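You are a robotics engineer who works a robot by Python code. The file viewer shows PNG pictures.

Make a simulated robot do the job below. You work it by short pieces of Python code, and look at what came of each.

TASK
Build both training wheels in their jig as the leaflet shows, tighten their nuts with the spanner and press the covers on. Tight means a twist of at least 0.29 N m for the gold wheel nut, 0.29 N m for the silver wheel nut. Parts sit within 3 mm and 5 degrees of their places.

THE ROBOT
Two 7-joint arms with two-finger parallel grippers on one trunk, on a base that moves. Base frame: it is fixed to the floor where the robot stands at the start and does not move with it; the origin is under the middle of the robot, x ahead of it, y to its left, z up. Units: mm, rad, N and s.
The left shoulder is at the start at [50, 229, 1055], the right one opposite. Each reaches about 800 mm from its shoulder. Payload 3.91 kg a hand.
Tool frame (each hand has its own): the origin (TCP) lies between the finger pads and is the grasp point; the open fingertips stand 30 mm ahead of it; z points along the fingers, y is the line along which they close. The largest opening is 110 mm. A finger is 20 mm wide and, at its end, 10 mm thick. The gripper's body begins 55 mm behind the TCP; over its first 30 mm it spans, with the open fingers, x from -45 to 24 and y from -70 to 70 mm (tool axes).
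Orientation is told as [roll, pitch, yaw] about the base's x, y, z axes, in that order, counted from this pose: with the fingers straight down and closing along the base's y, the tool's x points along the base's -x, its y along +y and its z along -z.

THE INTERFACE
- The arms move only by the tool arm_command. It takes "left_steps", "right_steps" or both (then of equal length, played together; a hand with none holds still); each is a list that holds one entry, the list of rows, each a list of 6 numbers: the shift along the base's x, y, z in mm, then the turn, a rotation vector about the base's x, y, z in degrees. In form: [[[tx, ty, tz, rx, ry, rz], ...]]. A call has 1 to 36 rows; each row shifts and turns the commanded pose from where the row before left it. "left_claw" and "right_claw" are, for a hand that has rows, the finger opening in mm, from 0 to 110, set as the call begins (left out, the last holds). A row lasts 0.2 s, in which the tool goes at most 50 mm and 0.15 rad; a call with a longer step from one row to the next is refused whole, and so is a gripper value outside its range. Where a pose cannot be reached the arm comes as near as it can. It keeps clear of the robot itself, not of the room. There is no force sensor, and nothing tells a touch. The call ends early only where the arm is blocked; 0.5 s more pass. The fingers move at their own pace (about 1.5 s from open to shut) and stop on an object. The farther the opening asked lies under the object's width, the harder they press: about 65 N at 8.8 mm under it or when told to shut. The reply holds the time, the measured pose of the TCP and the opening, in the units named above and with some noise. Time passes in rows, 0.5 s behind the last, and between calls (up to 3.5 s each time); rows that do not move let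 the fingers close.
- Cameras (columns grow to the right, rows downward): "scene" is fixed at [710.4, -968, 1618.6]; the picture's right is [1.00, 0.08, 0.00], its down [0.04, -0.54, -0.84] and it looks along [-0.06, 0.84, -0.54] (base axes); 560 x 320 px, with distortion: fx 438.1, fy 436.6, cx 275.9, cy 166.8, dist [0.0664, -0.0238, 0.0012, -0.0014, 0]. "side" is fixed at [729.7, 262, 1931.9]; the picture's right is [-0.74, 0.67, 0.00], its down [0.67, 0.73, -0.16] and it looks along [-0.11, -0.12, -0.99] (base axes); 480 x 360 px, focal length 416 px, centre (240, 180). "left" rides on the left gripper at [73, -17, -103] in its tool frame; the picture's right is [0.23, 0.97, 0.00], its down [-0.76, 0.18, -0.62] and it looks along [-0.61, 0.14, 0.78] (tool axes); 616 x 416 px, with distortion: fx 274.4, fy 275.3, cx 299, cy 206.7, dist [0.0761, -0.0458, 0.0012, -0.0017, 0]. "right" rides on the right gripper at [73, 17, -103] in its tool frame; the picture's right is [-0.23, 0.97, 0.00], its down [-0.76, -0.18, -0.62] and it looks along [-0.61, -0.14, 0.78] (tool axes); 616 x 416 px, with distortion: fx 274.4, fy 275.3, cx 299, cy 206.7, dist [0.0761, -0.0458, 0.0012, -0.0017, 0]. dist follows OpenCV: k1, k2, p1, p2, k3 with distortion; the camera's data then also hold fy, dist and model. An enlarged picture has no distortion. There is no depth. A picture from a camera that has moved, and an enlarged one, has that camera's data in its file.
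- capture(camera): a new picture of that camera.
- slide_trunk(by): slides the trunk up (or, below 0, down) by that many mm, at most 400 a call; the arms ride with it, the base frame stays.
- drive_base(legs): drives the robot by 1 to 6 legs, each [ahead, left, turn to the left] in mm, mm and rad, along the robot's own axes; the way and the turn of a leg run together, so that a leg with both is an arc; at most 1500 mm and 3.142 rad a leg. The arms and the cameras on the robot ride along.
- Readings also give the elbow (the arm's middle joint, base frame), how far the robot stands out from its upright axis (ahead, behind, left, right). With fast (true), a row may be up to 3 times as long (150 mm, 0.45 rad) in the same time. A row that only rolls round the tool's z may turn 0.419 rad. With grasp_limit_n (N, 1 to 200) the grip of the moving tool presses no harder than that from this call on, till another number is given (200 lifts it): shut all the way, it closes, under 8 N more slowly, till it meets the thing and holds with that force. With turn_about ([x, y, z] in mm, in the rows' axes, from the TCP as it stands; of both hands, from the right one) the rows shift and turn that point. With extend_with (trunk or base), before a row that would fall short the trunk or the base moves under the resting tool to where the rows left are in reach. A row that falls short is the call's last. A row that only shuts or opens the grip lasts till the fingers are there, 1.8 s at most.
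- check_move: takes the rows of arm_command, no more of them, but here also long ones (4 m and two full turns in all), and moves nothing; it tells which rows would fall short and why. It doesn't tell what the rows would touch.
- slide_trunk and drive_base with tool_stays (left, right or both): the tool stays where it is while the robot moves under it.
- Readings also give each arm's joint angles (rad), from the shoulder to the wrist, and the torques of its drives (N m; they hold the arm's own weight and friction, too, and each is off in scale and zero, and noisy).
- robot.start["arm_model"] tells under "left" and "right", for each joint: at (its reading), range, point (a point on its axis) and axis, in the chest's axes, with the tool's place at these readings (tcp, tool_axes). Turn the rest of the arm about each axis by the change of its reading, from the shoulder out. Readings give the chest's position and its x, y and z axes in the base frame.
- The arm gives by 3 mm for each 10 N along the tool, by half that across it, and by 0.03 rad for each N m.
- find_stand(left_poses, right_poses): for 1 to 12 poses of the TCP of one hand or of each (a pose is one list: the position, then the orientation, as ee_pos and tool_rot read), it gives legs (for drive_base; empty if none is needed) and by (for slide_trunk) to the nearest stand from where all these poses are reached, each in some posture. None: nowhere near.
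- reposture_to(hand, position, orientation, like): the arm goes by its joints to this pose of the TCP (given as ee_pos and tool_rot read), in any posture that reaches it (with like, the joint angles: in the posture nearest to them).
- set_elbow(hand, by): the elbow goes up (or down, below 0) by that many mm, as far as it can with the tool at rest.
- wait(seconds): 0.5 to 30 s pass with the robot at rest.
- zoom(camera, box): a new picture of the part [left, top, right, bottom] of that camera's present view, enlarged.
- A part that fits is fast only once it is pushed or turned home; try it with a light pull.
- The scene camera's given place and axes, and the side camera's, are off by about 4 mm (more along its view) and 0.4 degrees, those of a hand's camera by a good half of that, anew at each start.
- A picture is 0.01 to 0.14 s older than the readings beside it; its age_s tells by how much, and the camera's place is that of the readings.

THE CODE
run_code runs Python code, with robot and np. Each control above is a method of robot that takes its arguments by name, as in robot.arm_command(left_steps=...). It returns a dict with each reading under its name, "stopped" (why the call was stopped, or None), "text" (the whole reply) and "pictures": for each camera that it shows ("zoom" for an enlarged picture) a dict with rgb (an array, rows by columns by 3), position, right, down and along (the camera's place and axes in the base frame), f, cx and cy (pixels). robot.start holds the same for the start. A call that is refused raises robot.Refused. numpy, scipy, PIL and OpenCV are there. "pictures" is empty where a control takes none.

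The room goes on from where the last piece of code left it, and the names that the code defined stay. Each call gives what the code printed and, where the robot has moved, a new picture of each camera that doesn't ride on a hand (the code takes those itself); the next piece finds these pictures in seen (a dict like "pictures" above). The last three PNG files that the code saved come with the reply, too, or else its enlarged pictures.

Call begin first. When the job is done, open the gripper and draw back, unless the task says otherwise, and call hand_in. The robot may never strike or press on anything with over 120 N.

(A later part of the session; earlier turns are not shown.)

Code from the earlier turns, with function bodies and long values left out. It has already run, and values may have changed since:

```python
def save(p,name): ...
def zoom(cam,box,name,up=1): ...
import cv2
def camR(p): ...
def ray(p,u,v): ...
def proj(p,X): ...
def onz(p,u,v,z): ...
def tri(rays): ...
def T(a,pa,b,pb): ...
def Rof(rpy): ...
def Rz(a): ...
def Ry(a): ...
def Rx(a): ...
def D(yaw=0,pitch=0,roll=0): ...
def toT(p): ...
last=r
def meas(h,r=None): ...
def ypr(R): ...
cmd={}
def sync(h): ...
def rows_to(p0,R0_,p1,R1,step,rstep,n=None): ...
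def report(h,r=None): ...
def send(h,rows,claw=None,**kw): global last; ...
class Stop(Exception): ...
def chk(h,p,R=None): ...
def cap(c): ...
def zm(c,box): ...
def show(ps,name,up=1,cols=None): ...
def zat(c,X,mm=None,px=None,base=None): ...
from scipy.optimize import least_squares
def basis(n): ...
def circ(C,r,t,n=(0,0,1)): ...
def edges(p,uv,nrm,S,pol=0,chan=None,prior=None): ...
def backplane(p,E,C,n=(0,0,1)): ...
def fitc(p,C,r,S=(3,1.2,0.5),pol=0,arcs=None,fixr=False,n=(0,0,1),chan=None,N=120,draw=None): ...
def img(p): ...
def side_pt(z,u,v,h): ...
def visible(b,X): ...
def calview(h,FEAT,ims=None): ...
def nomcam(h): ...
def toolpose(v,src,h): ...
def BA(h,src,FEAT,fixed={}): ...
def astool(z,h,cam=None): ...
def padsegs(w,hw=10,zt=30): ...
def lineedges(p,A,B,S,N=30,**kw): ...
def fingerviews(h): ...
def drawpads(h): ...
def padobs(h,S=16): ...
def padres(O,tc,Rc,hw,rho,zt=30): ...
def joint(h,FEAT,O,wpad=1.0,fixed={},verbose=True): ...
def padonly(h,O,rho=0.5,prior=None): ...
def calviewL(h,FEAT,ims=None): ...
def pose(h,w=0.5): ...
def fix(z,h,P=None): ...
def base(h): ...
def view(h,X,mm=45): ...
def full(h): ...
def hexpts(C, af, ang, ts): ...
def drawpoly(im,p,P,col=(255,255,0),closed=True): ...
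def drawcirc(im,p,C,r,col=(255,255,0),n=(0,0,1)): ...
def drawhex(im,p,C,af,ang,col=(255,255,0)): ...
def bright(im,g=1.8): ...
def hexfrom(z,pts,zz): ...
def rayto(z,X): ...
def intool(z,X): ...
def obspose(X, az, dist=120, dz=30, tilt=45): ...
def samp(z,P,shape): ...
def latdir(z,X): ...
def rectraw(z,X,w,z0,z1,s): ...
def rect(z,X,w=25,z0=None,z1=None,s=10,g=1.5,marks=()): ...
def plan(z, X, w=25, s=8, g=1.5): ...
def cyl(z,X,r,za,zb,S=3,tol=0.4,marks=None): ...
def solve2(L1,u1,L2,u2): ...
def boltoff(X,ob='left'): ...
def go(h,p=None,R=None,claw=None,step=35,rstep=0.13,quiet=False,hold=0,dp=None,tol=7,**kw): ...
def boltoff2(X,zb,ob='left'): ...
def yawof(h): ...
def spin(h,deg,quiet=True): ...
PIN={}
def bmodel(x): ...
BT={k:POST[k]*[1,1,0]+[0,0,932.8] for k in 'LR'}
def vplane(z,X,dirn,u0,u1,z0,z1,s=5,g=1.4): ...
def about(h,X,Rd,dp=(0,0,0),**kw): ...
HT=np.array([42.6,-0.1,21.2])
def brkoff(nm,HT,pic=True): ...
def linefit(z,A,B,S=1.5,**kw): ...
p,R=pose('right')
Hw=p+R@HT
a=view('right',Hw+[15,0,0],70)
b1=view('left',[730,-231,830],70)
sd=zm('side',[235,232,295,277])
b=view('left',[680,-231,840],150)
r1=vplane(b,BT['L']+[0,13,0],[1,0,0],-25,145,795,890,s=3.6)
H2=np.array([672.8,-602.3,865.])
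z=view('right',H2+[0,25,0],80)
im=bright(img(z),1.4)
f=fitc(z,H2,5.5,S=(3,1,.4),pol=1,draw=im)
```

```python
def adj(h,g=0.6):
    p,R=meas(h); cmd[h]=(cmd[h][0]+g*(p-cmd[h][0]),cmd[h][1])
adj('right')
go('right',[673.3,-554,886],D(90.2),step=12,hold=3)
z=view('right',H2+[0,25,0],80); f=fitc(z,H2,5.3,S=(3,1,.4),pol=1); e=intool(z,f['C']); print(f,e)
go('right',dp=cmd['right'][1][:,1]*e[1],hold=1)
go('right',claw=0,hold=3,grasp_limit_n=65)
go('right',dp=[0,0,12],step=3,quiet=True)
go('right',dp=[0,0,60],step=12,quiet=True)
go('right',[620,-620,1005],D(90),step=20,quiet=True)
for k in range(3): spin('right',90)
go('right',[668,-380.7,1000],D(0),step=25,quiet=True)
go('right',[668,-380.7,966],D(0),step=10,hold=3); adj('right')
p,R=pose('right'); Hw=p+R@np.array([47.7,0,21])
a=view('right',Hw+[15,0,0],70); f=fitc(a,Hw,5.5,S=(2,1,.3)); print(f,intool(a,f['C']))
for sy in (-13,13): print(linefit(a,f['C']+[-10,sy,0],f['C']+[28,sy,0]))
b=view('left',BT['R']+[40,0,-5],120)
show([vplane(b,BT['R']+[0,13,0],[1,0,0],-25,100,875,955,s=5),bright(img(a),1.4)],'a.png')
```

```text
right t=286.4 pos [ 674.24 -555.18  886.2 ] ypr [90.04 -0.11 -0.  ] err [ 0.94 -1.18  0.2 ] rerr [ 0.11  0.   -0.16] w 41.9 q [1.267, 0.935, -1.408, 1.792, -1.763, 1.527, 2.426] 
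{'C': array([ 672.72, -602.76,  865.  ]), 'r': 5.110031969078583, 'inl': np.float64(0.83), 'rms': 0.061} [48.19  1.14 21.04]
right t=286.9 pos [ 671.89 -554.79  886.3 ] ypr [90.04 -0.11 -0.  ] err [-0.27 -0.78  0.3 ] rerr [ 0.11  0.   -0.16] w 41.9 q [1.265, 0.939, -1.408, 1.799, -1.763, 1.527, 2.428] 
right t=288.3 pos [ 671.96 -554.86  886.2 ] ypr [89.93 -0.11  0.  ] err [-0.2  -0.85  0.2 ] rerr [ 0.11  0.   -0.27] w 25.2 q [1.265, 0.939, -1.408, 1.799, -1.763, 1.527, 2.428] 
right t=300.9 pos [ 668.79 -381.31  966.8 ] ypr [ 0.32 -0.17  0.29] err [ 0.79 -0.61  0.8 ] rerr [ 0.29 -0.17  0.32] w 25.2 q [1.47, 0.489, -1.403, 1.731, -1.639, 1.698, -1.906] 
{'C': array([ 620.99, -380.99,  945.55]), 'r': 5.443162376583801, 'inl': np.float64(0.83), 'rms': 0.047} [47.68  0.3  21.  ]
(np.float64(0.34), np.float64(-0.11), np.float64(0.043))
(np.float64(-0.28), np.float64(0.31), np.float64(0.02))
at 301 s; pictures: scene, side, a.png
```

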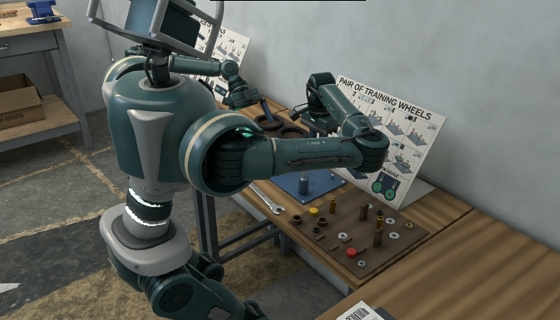

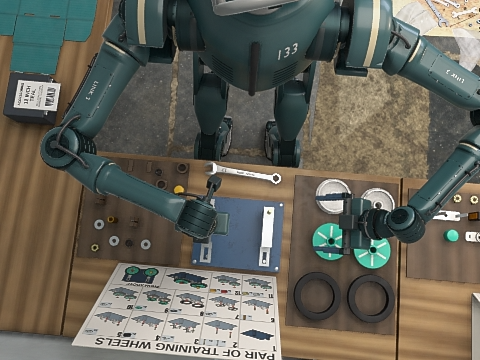

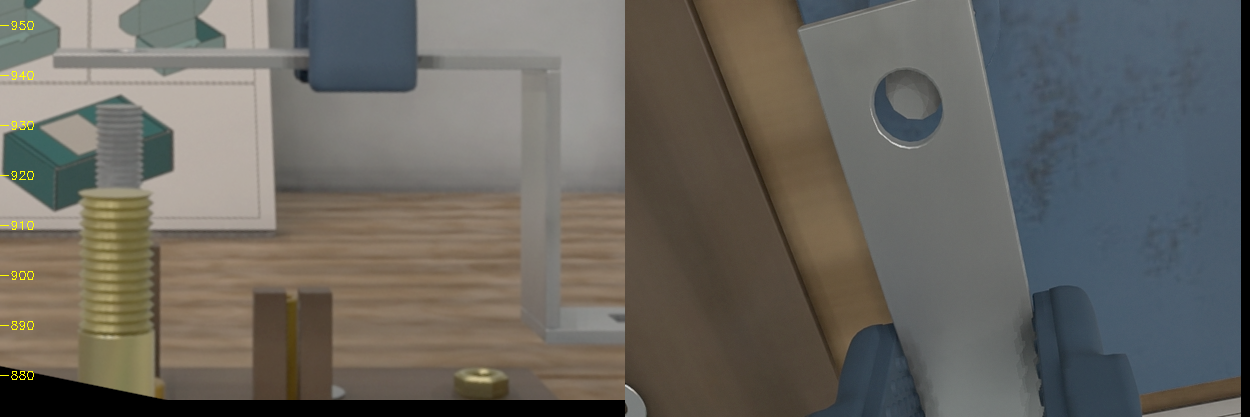

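```python
HT=np.array([47.3,0,22.8])
go('right',dp=[-0.5,0.3,-5],step=3,hold=3)
for i in range(4):
    o,im=brkoff('R',HT)
    if np.abs(o).max()<0.3: break
    go('right',dp=[-o[0]*0.8,-o[1]*0.8,0],hold=2)
b=view('left',BT['R']+[40,0,-5],120)
show([vplane(b,BT['R']+[0,13,0],[1,0,0],-25,100,875,955,s=5),im],'a.png')
```

```text
right t=302.0 pos [ 667.7  -382.21  960.6 ] ypr [ 0.32 -0.17  0.29] err [-0.28 -1.44 -0.88] rerr [ 0.29 -0.17  0.32] w 25.2 q [1.461, 0.489, -1.408, 1.733, -1.648, 1.689, -1.906] 
{'C': array([ 620.55, -381.56,  938.16]), 'r': 5.5, 'inl': np.float64(0.87), 'rms': 0.041} {'C': array([ 619.99, -381.23,  932.8 ]), 'r': 4.92, 'inl': np.float64(0.92), 'rms': 0.053} offset [ 0.56 -0.33] gap 2.8551556400778964
right t=302.7 pos [ 667.59 -381.29  961.9 ] ypr [ 0.32 -0.17  0.29] err [ 0.06 -0.79  0.42] rerr [ 0.29 -0.17  0.32] w 25.2 q [1.463, 0.487, -1.408, 1.735, -1.648, 1.691, -1.902] 
{'C': array([ 620.28, -380.97,  938.81]), 'r': 5.5, 'inl': np.float64(0.87), 'rms': 0.041} {'C': array([ 620.52, -381.13,  932.8 ]), 'r': 4.92, 'inl': np.float64(0.92), 'rms': 0.054} offset [-0.24  0.16] gap 3.5051556400779873
at 303 s; pictures: scene, side, a.png
```

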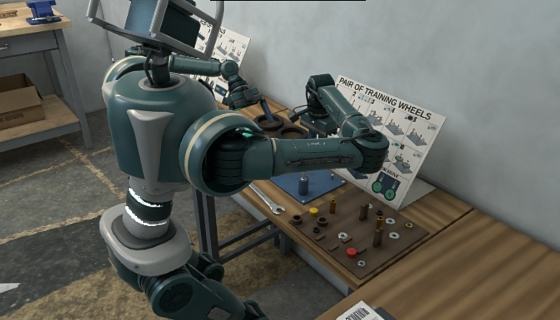

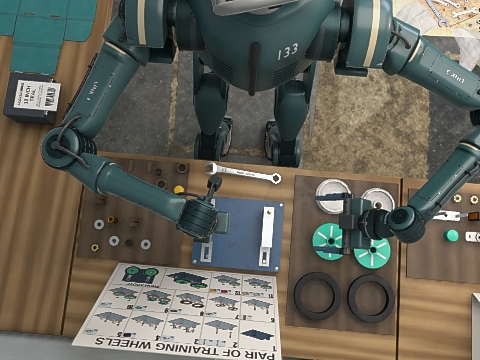

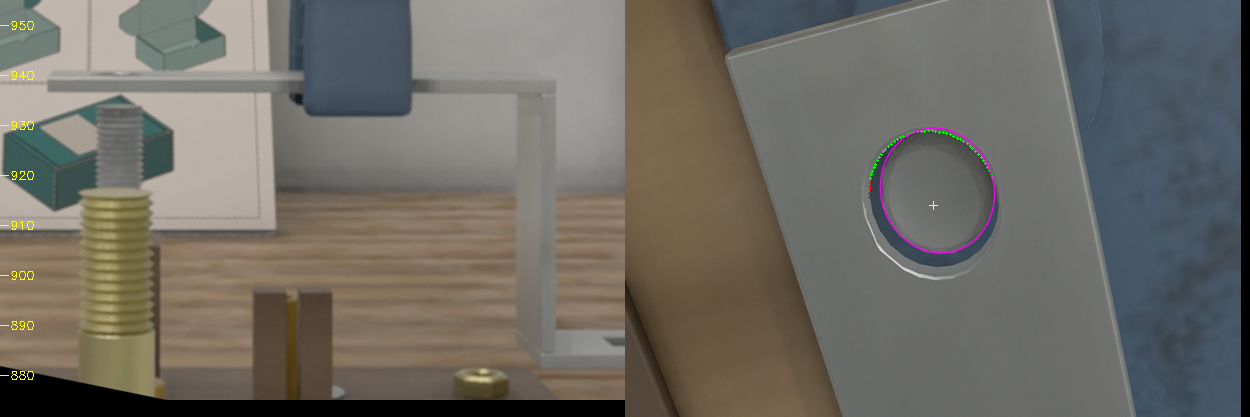

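```python
e=go('right',dp=[0.15,-0.1,-8],step=1.2,hold=2)
p,R=pose('right'); a1=view('right',p+R@HT,35)
if e[2]<1.5:
    go('right',dp=[0,0,-20],step=2.5,hold=1)
    go('right',dp=[0,0,-27],step=3,hold=2)
p,R=pose('right'); Hw=p+R@HT; print(Hw)
a=view('right',Hw+[15,0,0],70)
for sy in (-13,13): print(linefit(a,Hw+[-10,sy,0],Hw+[28,sy,0]))
sd=zm('side',[175,226,235,271]); sd['position']=sd['position']+[0.3,2.6,0]
show([bright(img(a1),1.4)[:,100:520],plan(sd,[746,-381,825],30,7),bright(img(a),1.4)[:,100:520]],'a.png',cols=3)
```

```text
right t=304.6 pos [ 667.67 -379.73  952.9 ] ypr [ 0.32 -0.17  0.29] err [-0.01  0.87 -0.58] rerr [ 0.29 -0.17  0.32] w 25.2 q [1.449, 0.489, -1.417, 1.735, -1.662, 1.677, -1.904] 
right t=306.5 pos [ 667.25 -381.52  934.  ] ypr [ 0.2  -0.17  0.29] err [-0.43 -0.91  0.52] rerr [ 0.29 -0.17  0.2 ] w 25.2 q [1.415, 0.492, -1.44, 1.735, -1.696, 1.644, -1.908] 
right t=308.8 pos [ 666.71 -380.62  906.1 ] ypr [ 0.32 -0.06  0.29] err [-0.96 -0.02 -0.38] rerr [ 0.29 -0.06  0.32] w 25.2 q [1.374, 0.49, -1.47, 1.723, -1.74, 1.599, -1.916] 
[ 619.91 -380.7   883.46]
(np.float64(0.04), np.float64(0.13), np.float64(0.024))
(np.float64(-0.03), np.float64(0.24), np.float64(0.009))
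at 309 s; pictures: scene, side, a.png
```

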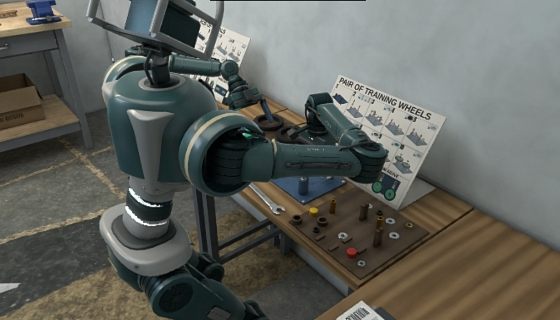

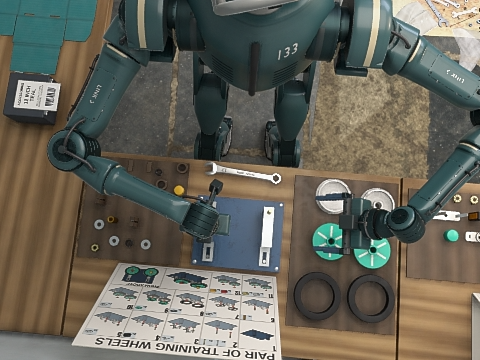

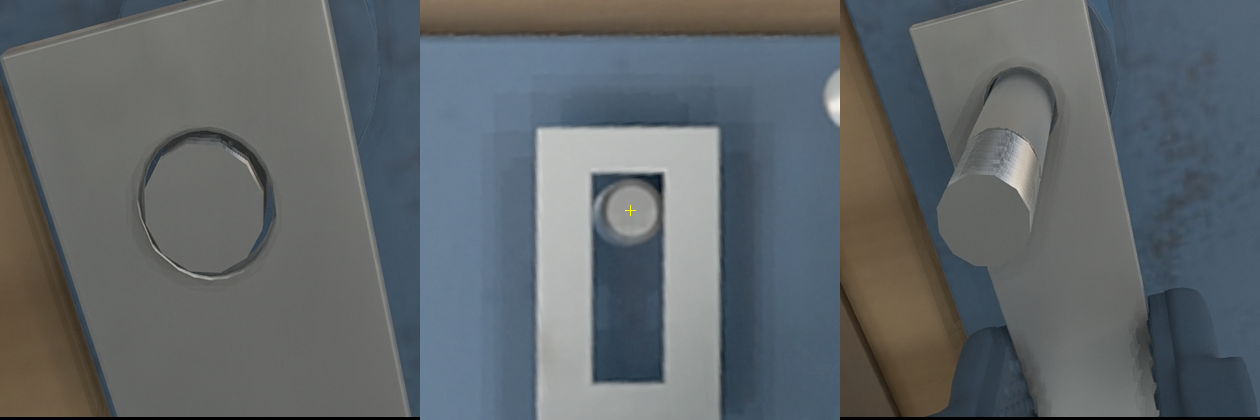

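```python
about('right',Hw,Rz(-0.27),hold=1)
e=go('right',dp=[0,0,-9],step=1.5,hold=2)
assert e[2]<2
go('right',dp=[0,0,-11.5],step=2,hold=2)
b=view('left',[690,-381,840],150); r0=vplane(b,BT['R']+[0,13,0],[1,0,0],-25,145,795,890,s=3.6)
go('right',claw=42,hold=2,quiet=True)
go('right',dp=[3,0,100],step=20,quiet=True,hold=1)
go('right',[640,-470,990],D(-60),hold=2,quiet=True)
sd=zm('side',[185,190,295,275])
sc=zm('scene',[250,140,350,210])
show([r0,sd,sc],'a.png')
```

```text
right t=309.3 pos [ 666.64 -380.69  906.6 ] ypr [-0.26 -0.06  0.23] err [-1.03  0.13  0.12] rerr [ 0.23 -0.06  0.01] w 25.2 q [1.374, 0.49, -1.468, 1.723, -1.74, 1.6, -1.908] 
right t=311.0 pos [ 667.92 -380.64  898.2 ] ypr [-0.26 -0.06  0.23] err [0.24 0.19 0.72] rerr [ 0.23 -0.06  0.01] w 25.2 q [1.36, 0.489, -1.478, 1.716, -1.756, 1.585, -1.911] 
right t=312.7 pos [ 668.16 -381.41  888.  ] ypr [-0.26 -0.17  0.17] err [ 0.49 -0.58  2.02] rerr [ 0.17 -0.17  0.01] w 25.2 q [1.344, 0.489, -1.489, 1.714, -1.773, 1.569, -1.913]
at 318 s; pictures: scene, side, a.png
```

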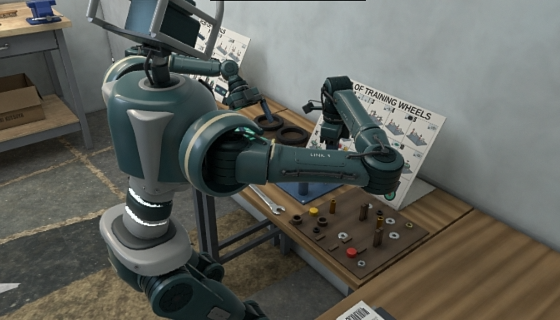

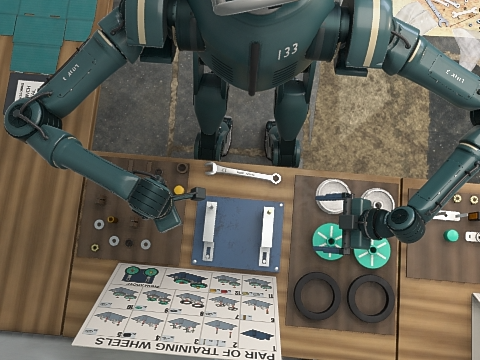

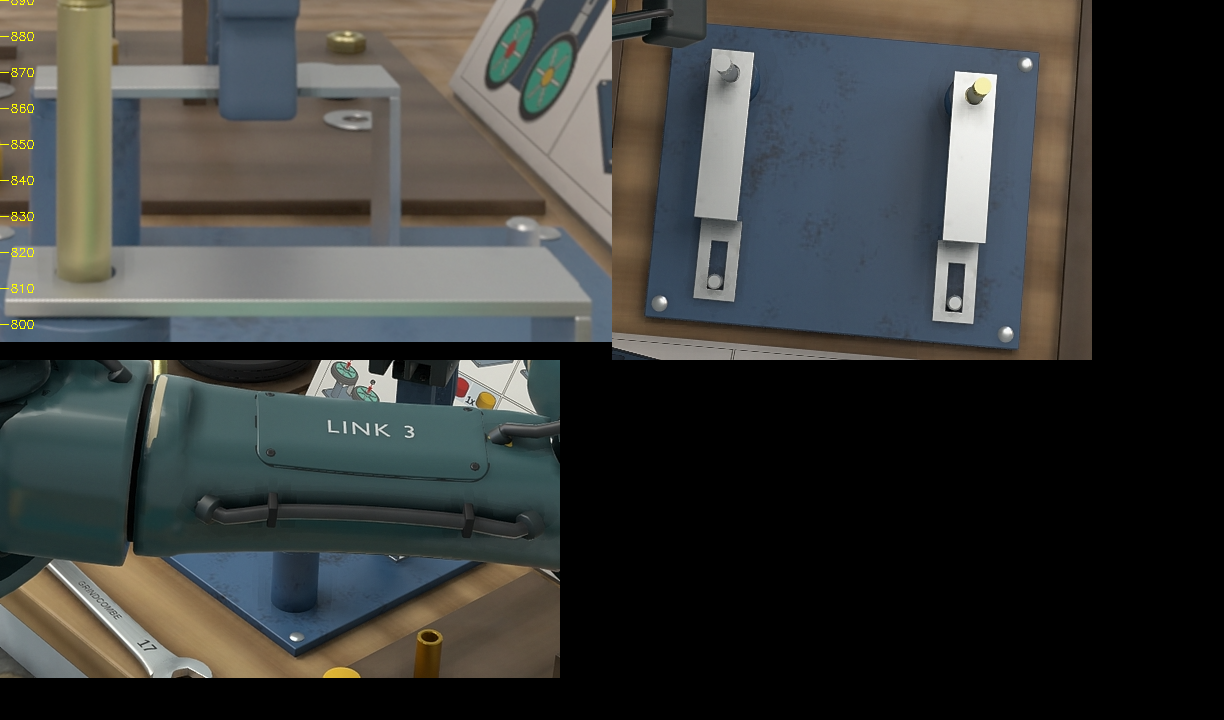

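```python
go('right',[470,-720,1010],D(0),hold=1,quiet=True)
def topmap(d0,d1,l0,l1,zz=810,s=3.5):
    b=cap('side'); uv=proj(b,[[d,l,zz] for d in (d0,d1) for l in (l0,l1)])
    sd=zm('side',[max(0,uv[:,0].min()),max(0,uv[:,1].min()),min(480,uv[:,0].max()),min(360,uv[:,1].max())]); sd['position']=sd['position']+[0.3,2.5,0]
    ds=d1-(np.arange(int((d1-d0)*s))+.5)/s; ls=l1-(np.arange(int((l1-l0)*s))+.5)/s; L_,D_=np.meshgrid(ls,ds)
    im=np.ascontiguousarray(samp(sd,np.c_[D_.ravel(),L_.ravel(),np.full(D_.size,zz)],D_.shape))
    for k in range(int(np.ceil(d0/20))*20,int(d1),20):
        y=int((d1-k)*s); cv2.line(im,(0,y),(6,y),(255,255,0),1); cv2.putText(im,str(k),(8,y+4),cv2.FONT_HERSHEY_SIMPLEX,0.38,(255,255,0),1)
    for k in range(int(np.ceil(l0/20))*20,int(l1),20):
        x=int((l1-k)*s); cv2.line(im,(x,0),(x,6),(255,255,0),1); cv2.putText(im,str(k),(x-16,18),cv2.FONT_HERSHEY_SIMPLEX,0.38,(255,255,0),1)
    return im
show(topmap(490,780,-730,-440,s=3),'a.png')
```

```text
at 320 s; pictures: scene, side, a.png
```

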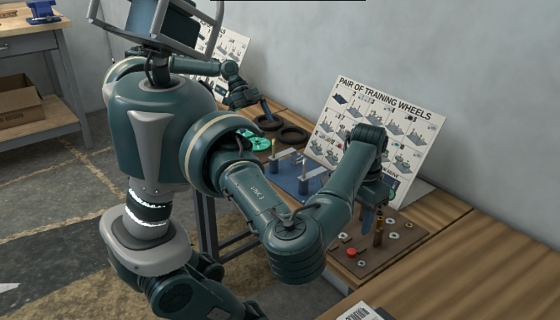

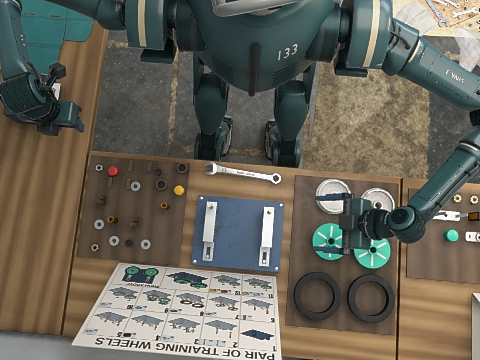

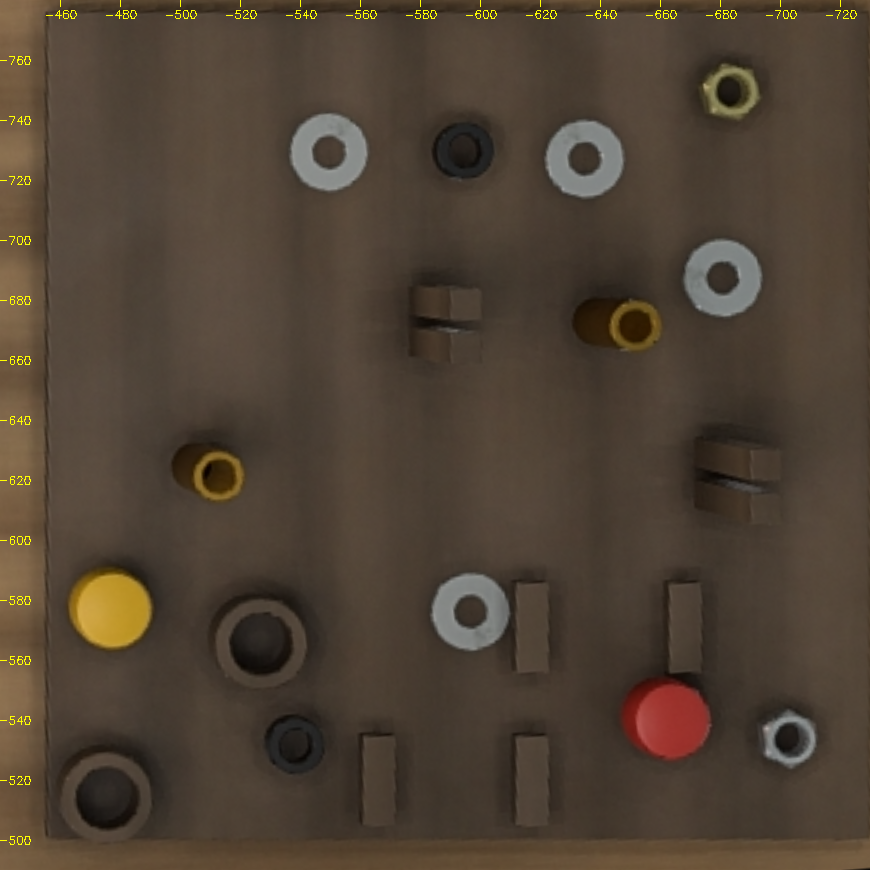

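```python
def travel(h,p,R,zsafe,claw=None):
    p0=cmd[h][0]
    if p0[2]<zsafe-1: go(h,[p0[0],p0[1],zsafe],quiet=True,step=25)
    go(h,[p[0],p[1],max(zsafe,p[2])],R,quiet=True,claw=claw)
    go(h,p,R,quiet=True,step=25,hold=2); adj(h)
def locate(h,X,r,mm=50,S=(3,1.2,.4),**kw):
    z=view(h,X,mm); im=bright(img(z),1.6); f=fitc(z,X,r,S=S,draw=im,**kw)
    return f,z,im
def approach(h,X,r,yaw,claw,tipz,zsafe=960,**kw):
    X=np.array(X,float); R=D(yaw)
    travel(h,[X[0],X[1],tipz+30+55],R,zsafe,claw)
    f,z,im1=locate(h,X,r,**kw); print('high',f)
    assert f['inl']>0.4 and np.linalg.norm(f['C']-X)<4
    e=f['C']-z['tool'][0]
    go(h,[cmd[h][0][0]+e[0],cmd[h][0][1]+e[1],tipz+30+12],step=15,hold=2,quiet=True)
    f,z,im2=locate(h,f['C'],f['r'],**{**kw,'S':(1.5,.8,.4)}); e=f['C']-z['tool'][0]; print('low',f,intool(z,f['C']))
    return f,e,[im1,im2]
f,e,ims=approach('right',[730,-594.5,814],9.5,0,28,809.5,zsafe=940)
show(ims,'a.png')
```

```text
high {'C': array([ 728.86, -593.93,  814.  ]), 'r': 10.315866044386825, 'inl': np.float64(0.43), 'rms': 0.075}
low {'C': array([ 727.96, -594.64,  814.  ]), 'r': 10.5672653454491, 'inl': np.float64(0.37), 'rms': 0.083} [ 0.04 -0.66 37.2 ]
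at 325 s; pictures: scene, side, a.png
```

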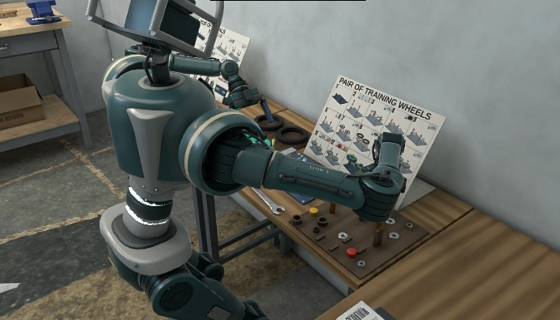

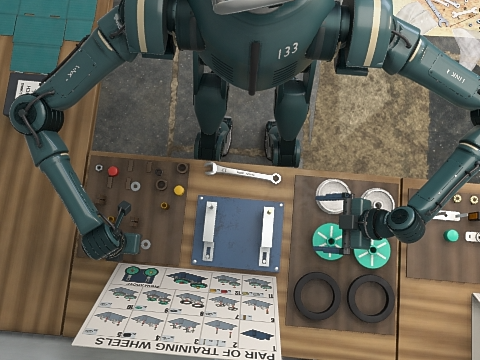

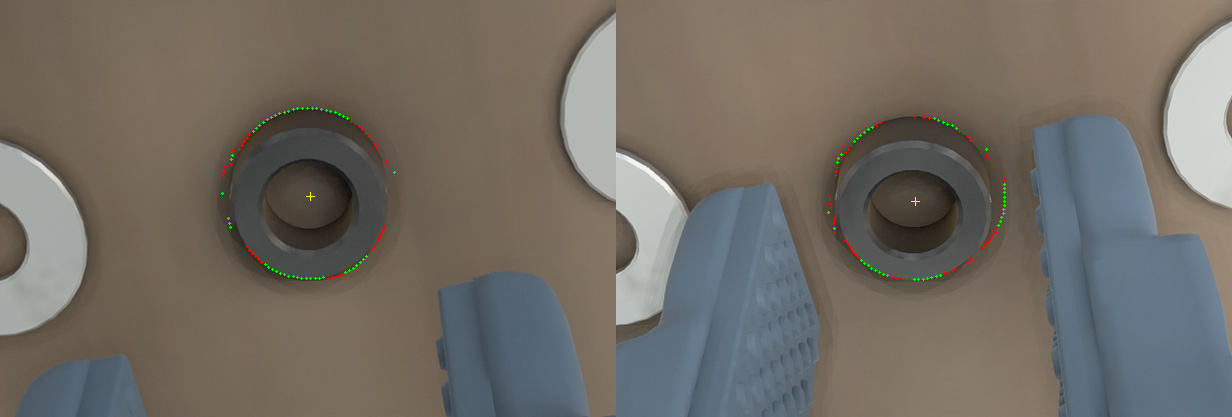

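```python
f,z,im=locate('right',[730,-594.6,814],9.4,S=(1.5,.8,.4),chan=[1,0,-1],pol=1); print(f)
for zb in (805,806,807):
    g=fitc(z,np.r_[f['C'][:2],zb],f['r'],S=(1,.5),arcs=[(140,200)],fixr=True,pol=1); print(zb,g['C']-f['C'])
print(fitc(z,f['C'],5.5,S=(.8,.4),arcs=[(90,250)]))
e=f['C']-z['tool'][0]
go('right',dp=[e[0],e[1],840-z['tool'][0][2]],step=5,hold=2)
go('right',claw=0,hold=3,grasp_limit_n=20)
go('right',dp=[0,0,20],step=6,hold=1,quiet=True)
z=view('right',cmd['right'][0]-[0,0,26],45)
show([im,bright(img(z),1.6)],'a.png')
```

```text
{'C': array([ 729.26, -595.31,  814.  ]), 'r': 9.290811928471866, 'inl': np.float64(0.83), 'rms': 0.061}
805 [ 0.99 -0.29 -9.  ]
806 [ 0.57 -0.17 -8.  ]
807 [ 0.14 -0.06 -7.  ]
{'C': array([ 729.72, -595.44,  814.  ]), 'r': 6.048423475819801, 'inl': np.float64(1.0), 'rms': 0.009}
right t=325.6 pos [ 729.17 -594.14  841.7 ] ypr [-0.14  0.17  0.4 ] err [-0.75  0.87  1.4 ] rerr [ 0.4   0.17 -0.14] w 27.6 q [1.222, 0.859, -1.417, 1.473, -1.782, 1.435, -2.522] 
right t=327.4 pos [ 729.16 -594.    841.7 ] ypr [0.03 0.06 0.23] err [-0.76  1.02  1.4 ] rerr [0.23 0.06 0.03] w 17.0 q [1.222, 0.859, -1.417, 1.473, -1.782, 1.435, -2.522]
at 329 s; pictures: scene, side, a.png
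```

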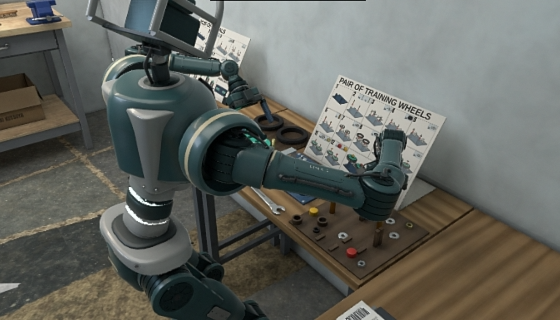

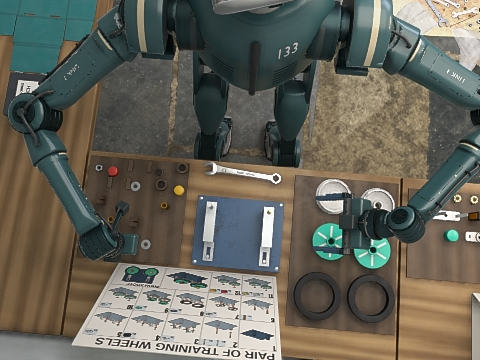

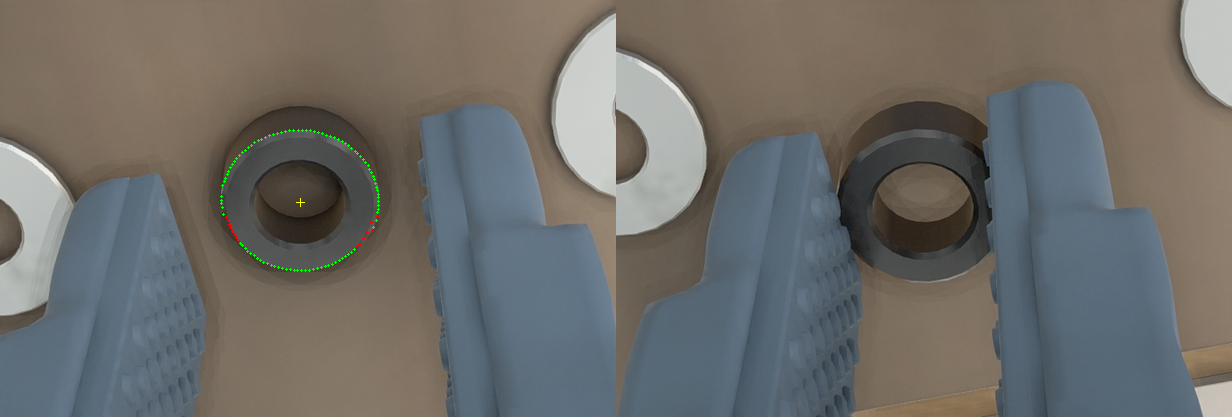

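```python
def align(nm,part,h='right',ob='left',pic=True,zsh=(898,911)):
    """part: dict zt,zb (below TCP), rc (circle radius), kw (fit options), r (side radius), band (above bottom)"""
    X=BT[nm]; p,R=pose(h); zt=p[2]-part['zt']; zb=p[2]-part['zb']
    a=view(h,[X[0],X[1],zb-8],part.get('mm',50)); b=view(ob,[X[0],X[1],930],part.get('mmo',60))
    La=latdir(a,X); Lb=latdir(b,X); im=bright(img(a),1.5); mb=[]
    f=fitc(a,p+R@np.array([part.get('x',0),0,part['zt']]),part['rc'],draw=im,**part['kw'])
    ca=cyl(a,X,5,*zsh,tol=0.25,S=2.5)
    Lz=np.array([X[0],X[1],0]); 
    for s_ in (-1,1): drawpoly(im,a,[Lz+La*(ca['u']+s_*ca['r'])+[0,0,zsh[0]],Lz+La*(ca['u']+s_*ca['r'])+[0,0,zsh[1]]],(255,0,0),False)
    cb=cyl(b,X,5,906,914,marks=mb,tol=0.25,S=3)
    dz=part.get('dzo',0)
    pb=cyl(b,X,part['r'],zb+part['band'][0]+dz,zb+part['band'][1]+dz,marks=mb,tol=0.35,S=4)
    o=solve2(La,(f['C']-X)@La-ca['u'],Lb,pb['u']-cb['u'])
    print(f"own inl {f['inl']} r {f['r']:.2f} tool {intool(a,f['C'])} bolt {ca} | obs bolt {cb} part {pb} | off {o} zb {zb:.1f}")
    if pic: show([rect(b,X,24,900,952,s=8,marks=mb),im],'a.png')
    return o
SP=dict(zt=27.2,zb=35,rc=5.9,kw=dict(S=(1.5,.8,.4),arcs=[(100,240)]),r=9,band=(1,3.5))
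go('left',[680,-96,943],quiet=True,hold=1)
travel('right',[BT['L'][0],BT['L'][1],975],D(0),1000)
o=align('L',SP)
```

```text
own inl 0.93 r 5.50 tool [-0.7  -0.01 27.2 ] bolt {'u': 0.43, 'r': 5.0, 'g': (21.9, 39.0)} | obs bolt {'u': 0.68, 'r': 5.0, 'g': (9.5, 14.5)} part {'u': -0.15, 'r': 9.32, 'g': (60.2, 20.8)} | off [1.   1.01] zb 940.3
at 335 s; pictures: scene, side, a.png
```

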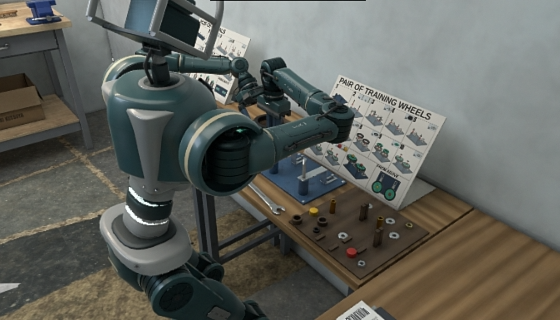

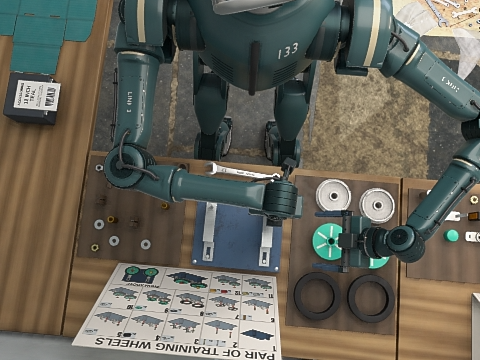

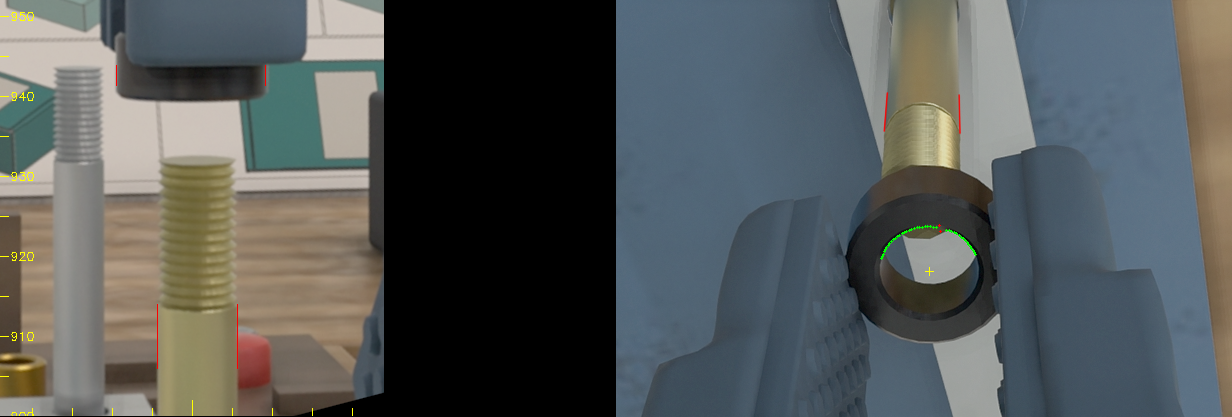

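```python
def centre(nm,part,o,dz,h='right',ob='left',tol=0.3,n=5,**kw):
    go(h,dp=[-o[0],-o[1],dz],step=3,hold=3,quiet=True)
    for i in range(n):
        o=align(nm,part,h,ob,**kw)
        if np.linalg.norm(o)<tol: break
        if np.linalg.norm(o)>2.5: raise Stop('large offset')
        if i<n-1: go(h,dp=[-o[0]*0.75,-o[1]*0.75,0],hold=2,quiet=True)
    return o
def zobs(nm,ob='left',zc=930,z0=900,z1=952,mm=60,w=24,s=8):
    X=BT[nm]; return rect(view(ob,[X[0],X[1],zc],mm),X,w,z0,z1,s=s)
def thread_on(nm,o,h='right',ob='left',depth=8):
    adj(h,0.3); z0=meas(h)[0][2]-cmd[h][0][2]
    e=go(h,dp=[-o[0]*0.5,-o[1]*0.5,-depth],step=1.0,hold=2)
    return e[2], zobs(nm,ob)
o=centre('L',SP,o,-5.5)
ez,r1=thread_on('L',o)
show([r1,bright(img(view('right',cmd['right'][0]-[0,0,30],50)),1.5)],'b.png')
```

```text
own inl 1.0 r 5.49 tool [-0.69 -0.01 27.2 ] bolt {'u': 0.32, 'r': 5.0, 'g': (24.9, 42.1)} | obs bolt {'u': 0.85, 'r': 4.97, 'g': (9.2, 14.2)} part {'u': 0.52, 'r': 9.3, 'g': (61.4, 18.8)} | off [ 0.26 -0.47] zb 934.8
own inl 0.96 r 5.49 tool [-0.68 -0.02 27.2 ] bolt {'u': 0.2, 'r': 5.03, 'g': (23.4, 44.7)} | obs bolt {'u': 0.9, 'r': 4.97, 'g': (8.4, 13.2)} part {'u': 0.6, 'r': 9.28, 'g': (57.4, 18.1)} | off [ 0.24 -0.42] zb 934.8
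own inl 0.87 r 5.48 tool [-0.66 -0.01 27.2 ] bolt {'u': 0.18, 'r': 5.0, 'g': (23.2, 42.1)} | obs bolt {'u': 0.9, 'r': 4.97, 'g': (8.8, 14.3)} part {'u': 1.47, 'r': 9.3, 'g': (62.1, 19.4)} | off [-0.54  0.24] zb 934.9
own inl 0.93 r 5.48 tool [-0.67 -0.01 27.2 ] bolt {'u': 0.43, 'r': 5.0, 'g': (27.0, 47.7)} | obs bolt {'u': 0.88, 'r': 5.0, 'g': (7.2, 13.2)} part {'u': 0.72, 'r': 9.3, 'g': (56.2, 16.6)} | off [ 0.12 -0.29] zb 935.0
own inl 0.96 r 5.49 tool [-0.67 -0.01 27.2 ] bolt {'u': 0.22, 'r': 5.0, 'g': (21.4, 41.1)} | obs bolt {'u': 0.85, 'r': 4.97, 'g': (8.9, 13.9)} part {'u': 0.58, 'r': 9.3, 'g': (59.4, 17.8)} | off [ 0.2  -0.43] zb 935.0
right t=340.8 pos [ 619.69 -231.42  963.8 ] ypr [-0.09 -0.    0.34] err [ 0.91 -0.31  1.92] rerr [ 0.34 -0.   -0.09] w 17.0 q [1.475, 0.061, -1.443, 1.567, -1.669, 1.688, -1.641]
at 341 s; pictures: scene, side, a.png, b.png
```

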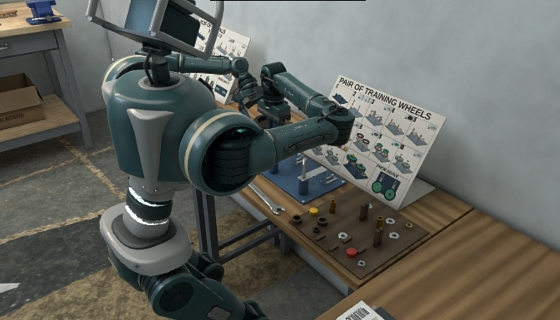

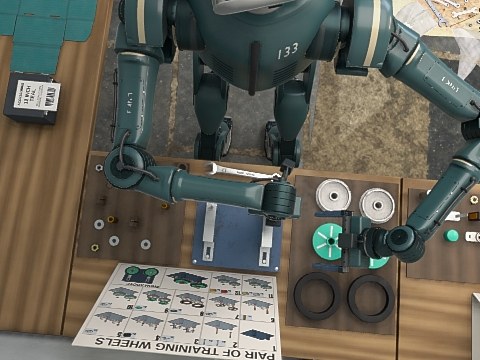

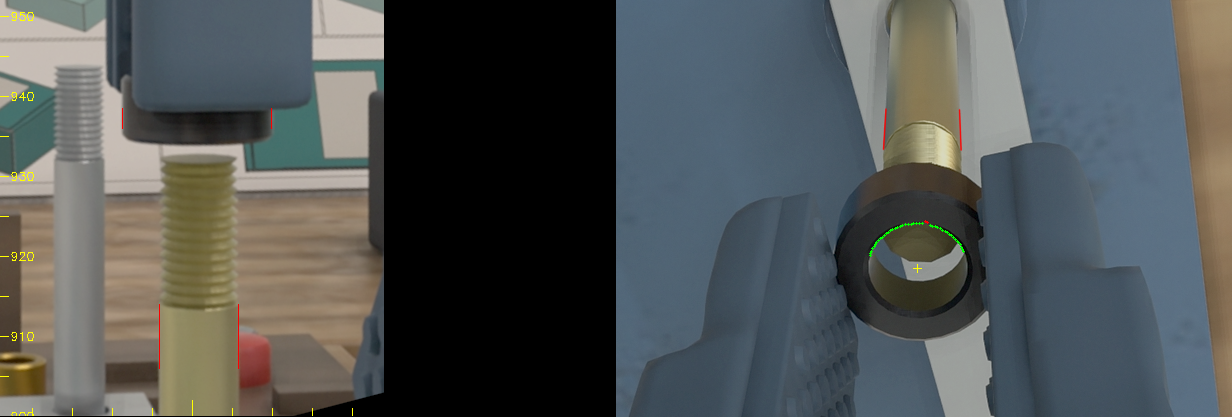

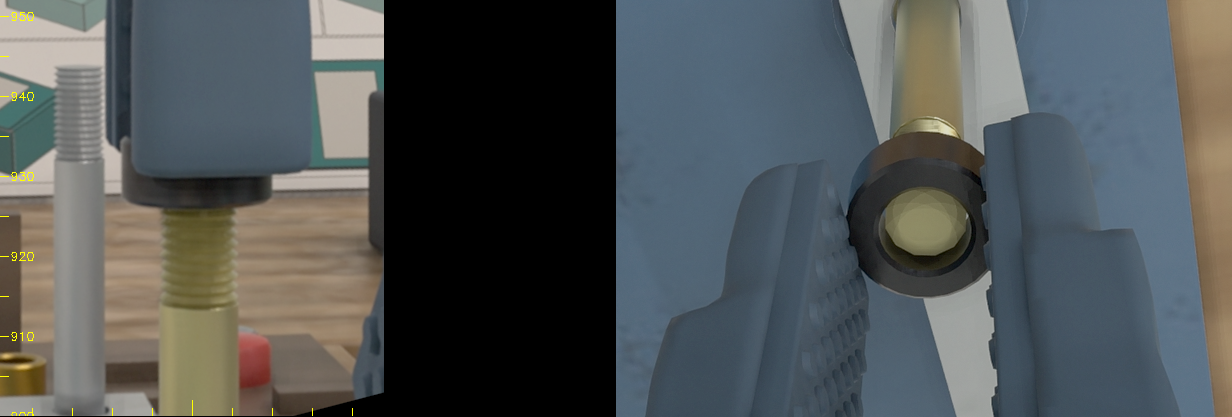

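```python
def slide_down(h,dist,last_=4):
    go(h,dp=[0,0,-(dist-last_)],step=4,hold=1,quiet=True,tol=4)
    return go(h,dp=[0,0,-last_],step=1.3,hold=2)
slide_down('right',63.5)
r0=zobs('L',zc=875,z0=850,z1=902)
go('right',claw=28,hold=2,quiet=True)
go('right',dp=[0,0,85],step=15,quiet=True)
r1=zobs('L',zc=875,z0=850,z1=902)
SPK=dict(chan=[1,0,-1],pol=1)
f,e,ims=approach('right',[532,-538.5,814],9.3,50,27,810,zsafe=985,**SPK)
show([r0,r1,ims[1][:,116:500]],'a.png',cols=3)
```

```text
right t=345.6 pos [ 618.85 -231.6   899.9 ] ypr [-0.14 -0.23  0.29] err [ 0.07 -0.49  1.52] rerr [ 0.29 -0.23 -0.14] w 17.0 q [1.382, 0.068, -1.532, 1.555, -1.761, 1.588, -1.651] 
high {'C': array([ 530.93, -537.15,  814.  ]), 'r': 9.42701975208486, 'inl': np.float64(0.98), 'rms': 0.04}
low {'C': array([ 530.24, -537.93,  814.  ]), 'r': 9.346667973839333, 'inl': np.float64(0.92), 'rms': 0.047} [ 1.6   0.81 38.2 ]
at 354 s; pictures: scene, side, a.png
```

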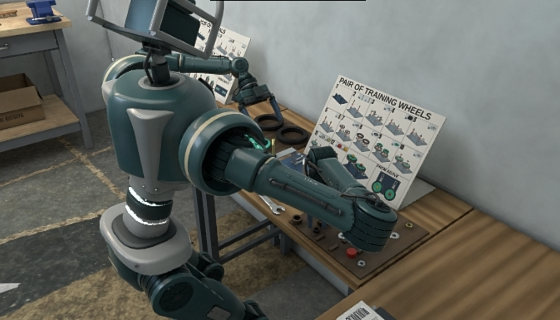

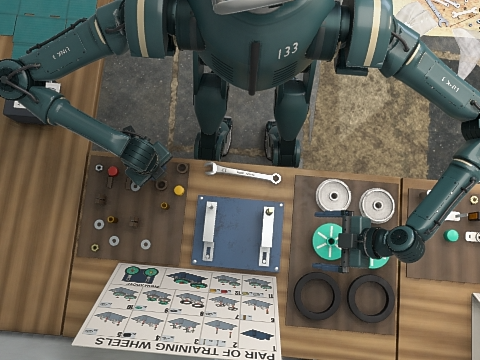

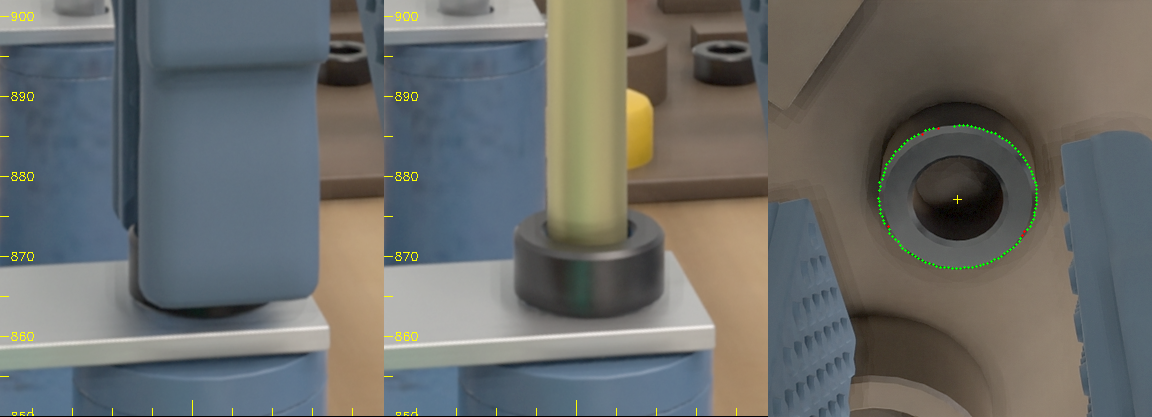

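```python
def grip(h,e,tcpz,force,lift=20):
    go(h,dp=[e[0],e[1],tcpz-pose(h)[0][2]],step=5,hold=2)
    go(h,claw=0,hold=3,grasp_limit_n=force)
    go(h,dp=[0,0,lift],step=5,hold=1,quiet=True)
grip('right',e,840.5,20)
travel('right',[BT['R'][0],BT['R'][1],975],D(0),995)
o=align('R',SP)
```

```text
right t=354.7 pos [ 530.53 -537.15  840.3 ] ypr [49.82 -0.06  0.17] err [0.95 0.65 0.  ] rerr [ 0.15  0.09 -0.18] w 27.3 q [1.051, 1.147, -1.456, 2.297, -1.967, 1.443, -2.841] 
right t=356.5 pos [ 530.53 -537.15  840.3 ] ypr [49.82 -0.06  0.17] err [0.95 0.65 0.  ] rerr [ 0.15  0.09 -0.18] w 17.8 q [1.051, 1.147, -1.456, 2.297, -1.967, 1.443, -2.841] 
own inl 0.85 r 5.52 tool [-0.72 -0.14 27.2 ] bolt {'u': -0.3, 'r': 4.98, 'g': (20.5, 31.0)} | obs bolt {'u': 1.23, 'r': 4.95, 'g': (19.1, 28.9)} part {'u': -0.6, 'r': 9.33, 'g': (42.3, 45.0)} | off [1.85 0.1 ] zb 940.3
at 362 s; pictures: scene, side, a.png
```

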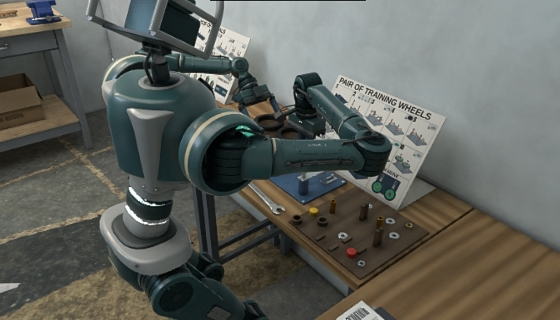

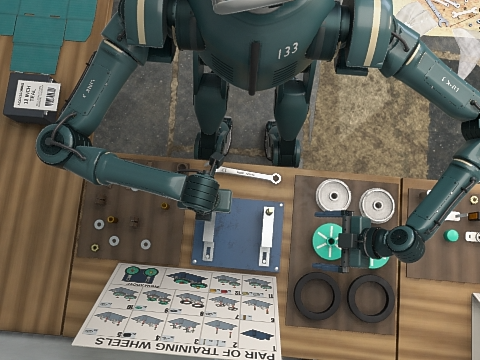

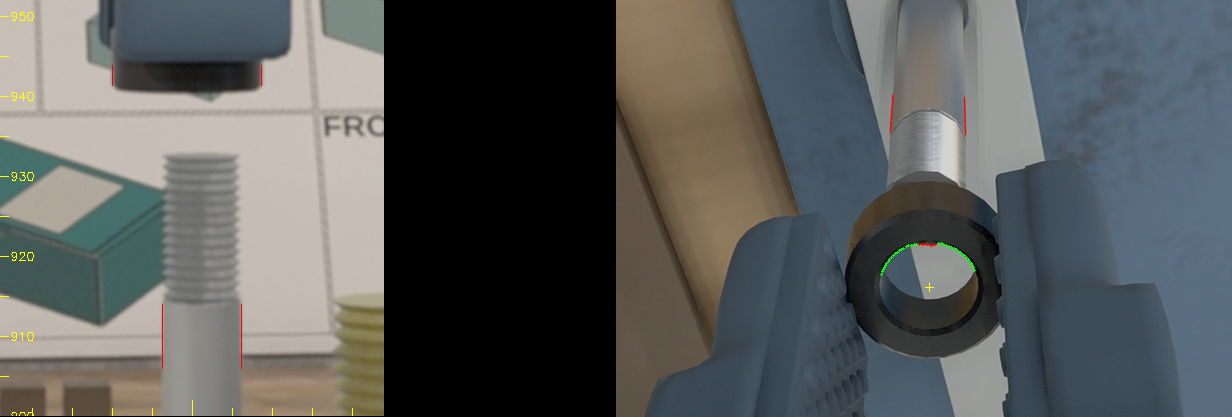

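```python
o=centre('R',SP,o,-6,tol=0.4,n=3,pic=False)
ez,r1=thread_on('R',o)
assert ez<3
slide_down('right',63)
go('right',claw=28,hold=2,quiet=True)
go('right',dp=[0,0,85],step=15,quiet=True)
r2=zobs('R',zc=875,z0=850,z1=902)
WK=dict(pol=-1)
f,e,ims=approach('right',[729,-550.6,807.7],12.6,0,36,806,zsafe=985,**WK)
show([r1,r2,ims[1][:,116:500]],'a.png',cols=3)
```

```text
own inl 0.78 r 5.24 tool [-0.2   0.03 27.2 ] bolt {'u': 0.2, 'r': 5.03, 'g': (24.8, 36.1)} | obs bolt {'u': 1.2, 'r': 4.92, 'g': (19.5, 29.7)} part {'u': 0.92, 'r': 9.35, 'g': (41.3, 48.2)} | off [0.3  0.22] zb 934.5
right t=365.6 pos [ 618.75 -381.07  960.5 ] ypr [-0.03 -0.29 -0.  ] err [ 0.13 -0.56 -0.91] rerr [-0.   -0.29 -0.03] w 17.8 q [1.422, 0.532, -1.388, 1.932, -1.658, 1.716, -1.752] 
right t=370.4 pos [ 618.77 -380.01  899.6 ] ypr [-0.03 -0.4   0.11] err [0.15 0.5  1.19] rerr [ 0.11 -0.4  -0.03] w 17.8 q [1.321, 0.538, -1.468, 1.915, -1.785, 1.616, -1.773] 
high {'C': array([ 729.91, -549.01,  807.7 ]), 'r': 12.853889854142539, 'inl': np.float64(0.92), 'rms': 0.056}
low {'C': array([ 729.07, -549.91,  807.7 ]), 'r': 12.850180330626086, 'inl': np.float64(0.94), 'rms': 0.05} [-0.09 -1.14 40.2 ]
at 378 s; pictures: scene, side, a.png
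```

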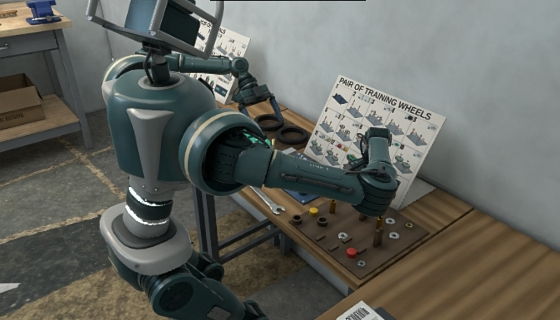

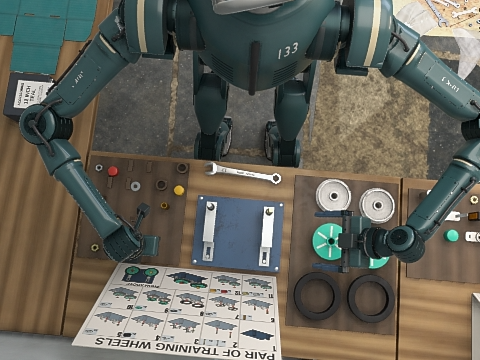

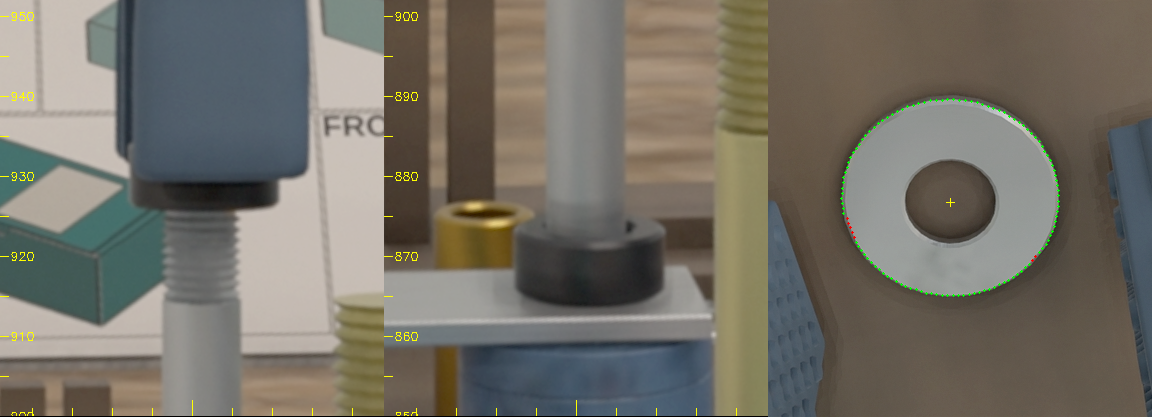

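```python
def toolfit(h,C,r,mm=45,**kw):
    b=astool(base(h),h); uv=proj(b,C)[0]; px=max(69.4,mm*b['f']/np.dot(np.array(C)-b['position'],b['along'])); hh=px/2; hw=hh*616/416
    u=np.clip(uv[0],hw,616-hw); v=np.clip(uv[1],hh,416-hh)
    z=astool(zm(h,[u-hw,v-hh,u+hw,v+hh]),h); im=bright(img(z),1.5)
    return fitc(z,C,r,draw=im,**kw),z,im
go('right',dp=[e[0],e[1],839.5-pose('right')[0][2]],step=4,hold=2)
for i in range(7):
    f,z,im=toolfit('right',[0,0,30],12.85,S=(2.5,1,.4),pol=-1)
    print(round(cmd['right'][0][2],1),round(meas('right')[0][2],1),f['C'],round(f['r'],3),'z est',round((30+106.7)*12.85/f['r']-106.7,2),last['right_joint torques'][:4])
    if i<6: go('right',dp=[0,0,-1],hold=2,quiet=True)
show(im,'a.png')
```

```text
right t=379.0 pos [ 729.5  -551.52  838.8 ] ypr [ 0.03 -0.11  0.23] err [-0.24 -1.49 -0.8 ] rerr [ 0.23 -0.11  0.03] w 35.9 q [1.22, 0.777, -1.417, 1.496, -1.81, 1.454, -2.423] 
839.6 838.8 [ 0.55  0.58 30.  ] 12.678 z est 31.86 [12.24, 2.75, 5.8, 1.25]
838.6 839.9 [-0.05  0.4  30.  ] 12.779 z est 30.76 [12.52, 2.87, 6.23, 1.6]
837.6 836.7 [-0.6   0.26 30.  ] 12.868 z est 29.81 [12.16, 2.51, 5.74, 1.31]
836.6 835.3 [-1.19  0.08 30.  ] 12.972 z est 28.72 [12.3, 2.51, 5.89, 1.13]
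835.6 835.1 [-1.28 -0.02 30.  ] 12.988 z est 28.55 [12.03, 2.08, 5.34, 1.0]
834.6 835.0 [-1.3  -0.03 30.  ] 12.992 z est 28.51 [11.08, 2.37, 4.59, 0.98]
833.6 835.0 [-1.31 -0.04 30.  ] 12.996 z est 28.46 [10.45, 2.11, 4.2, 0.79]
at 383 s; pictures: scene, side, a.png
```

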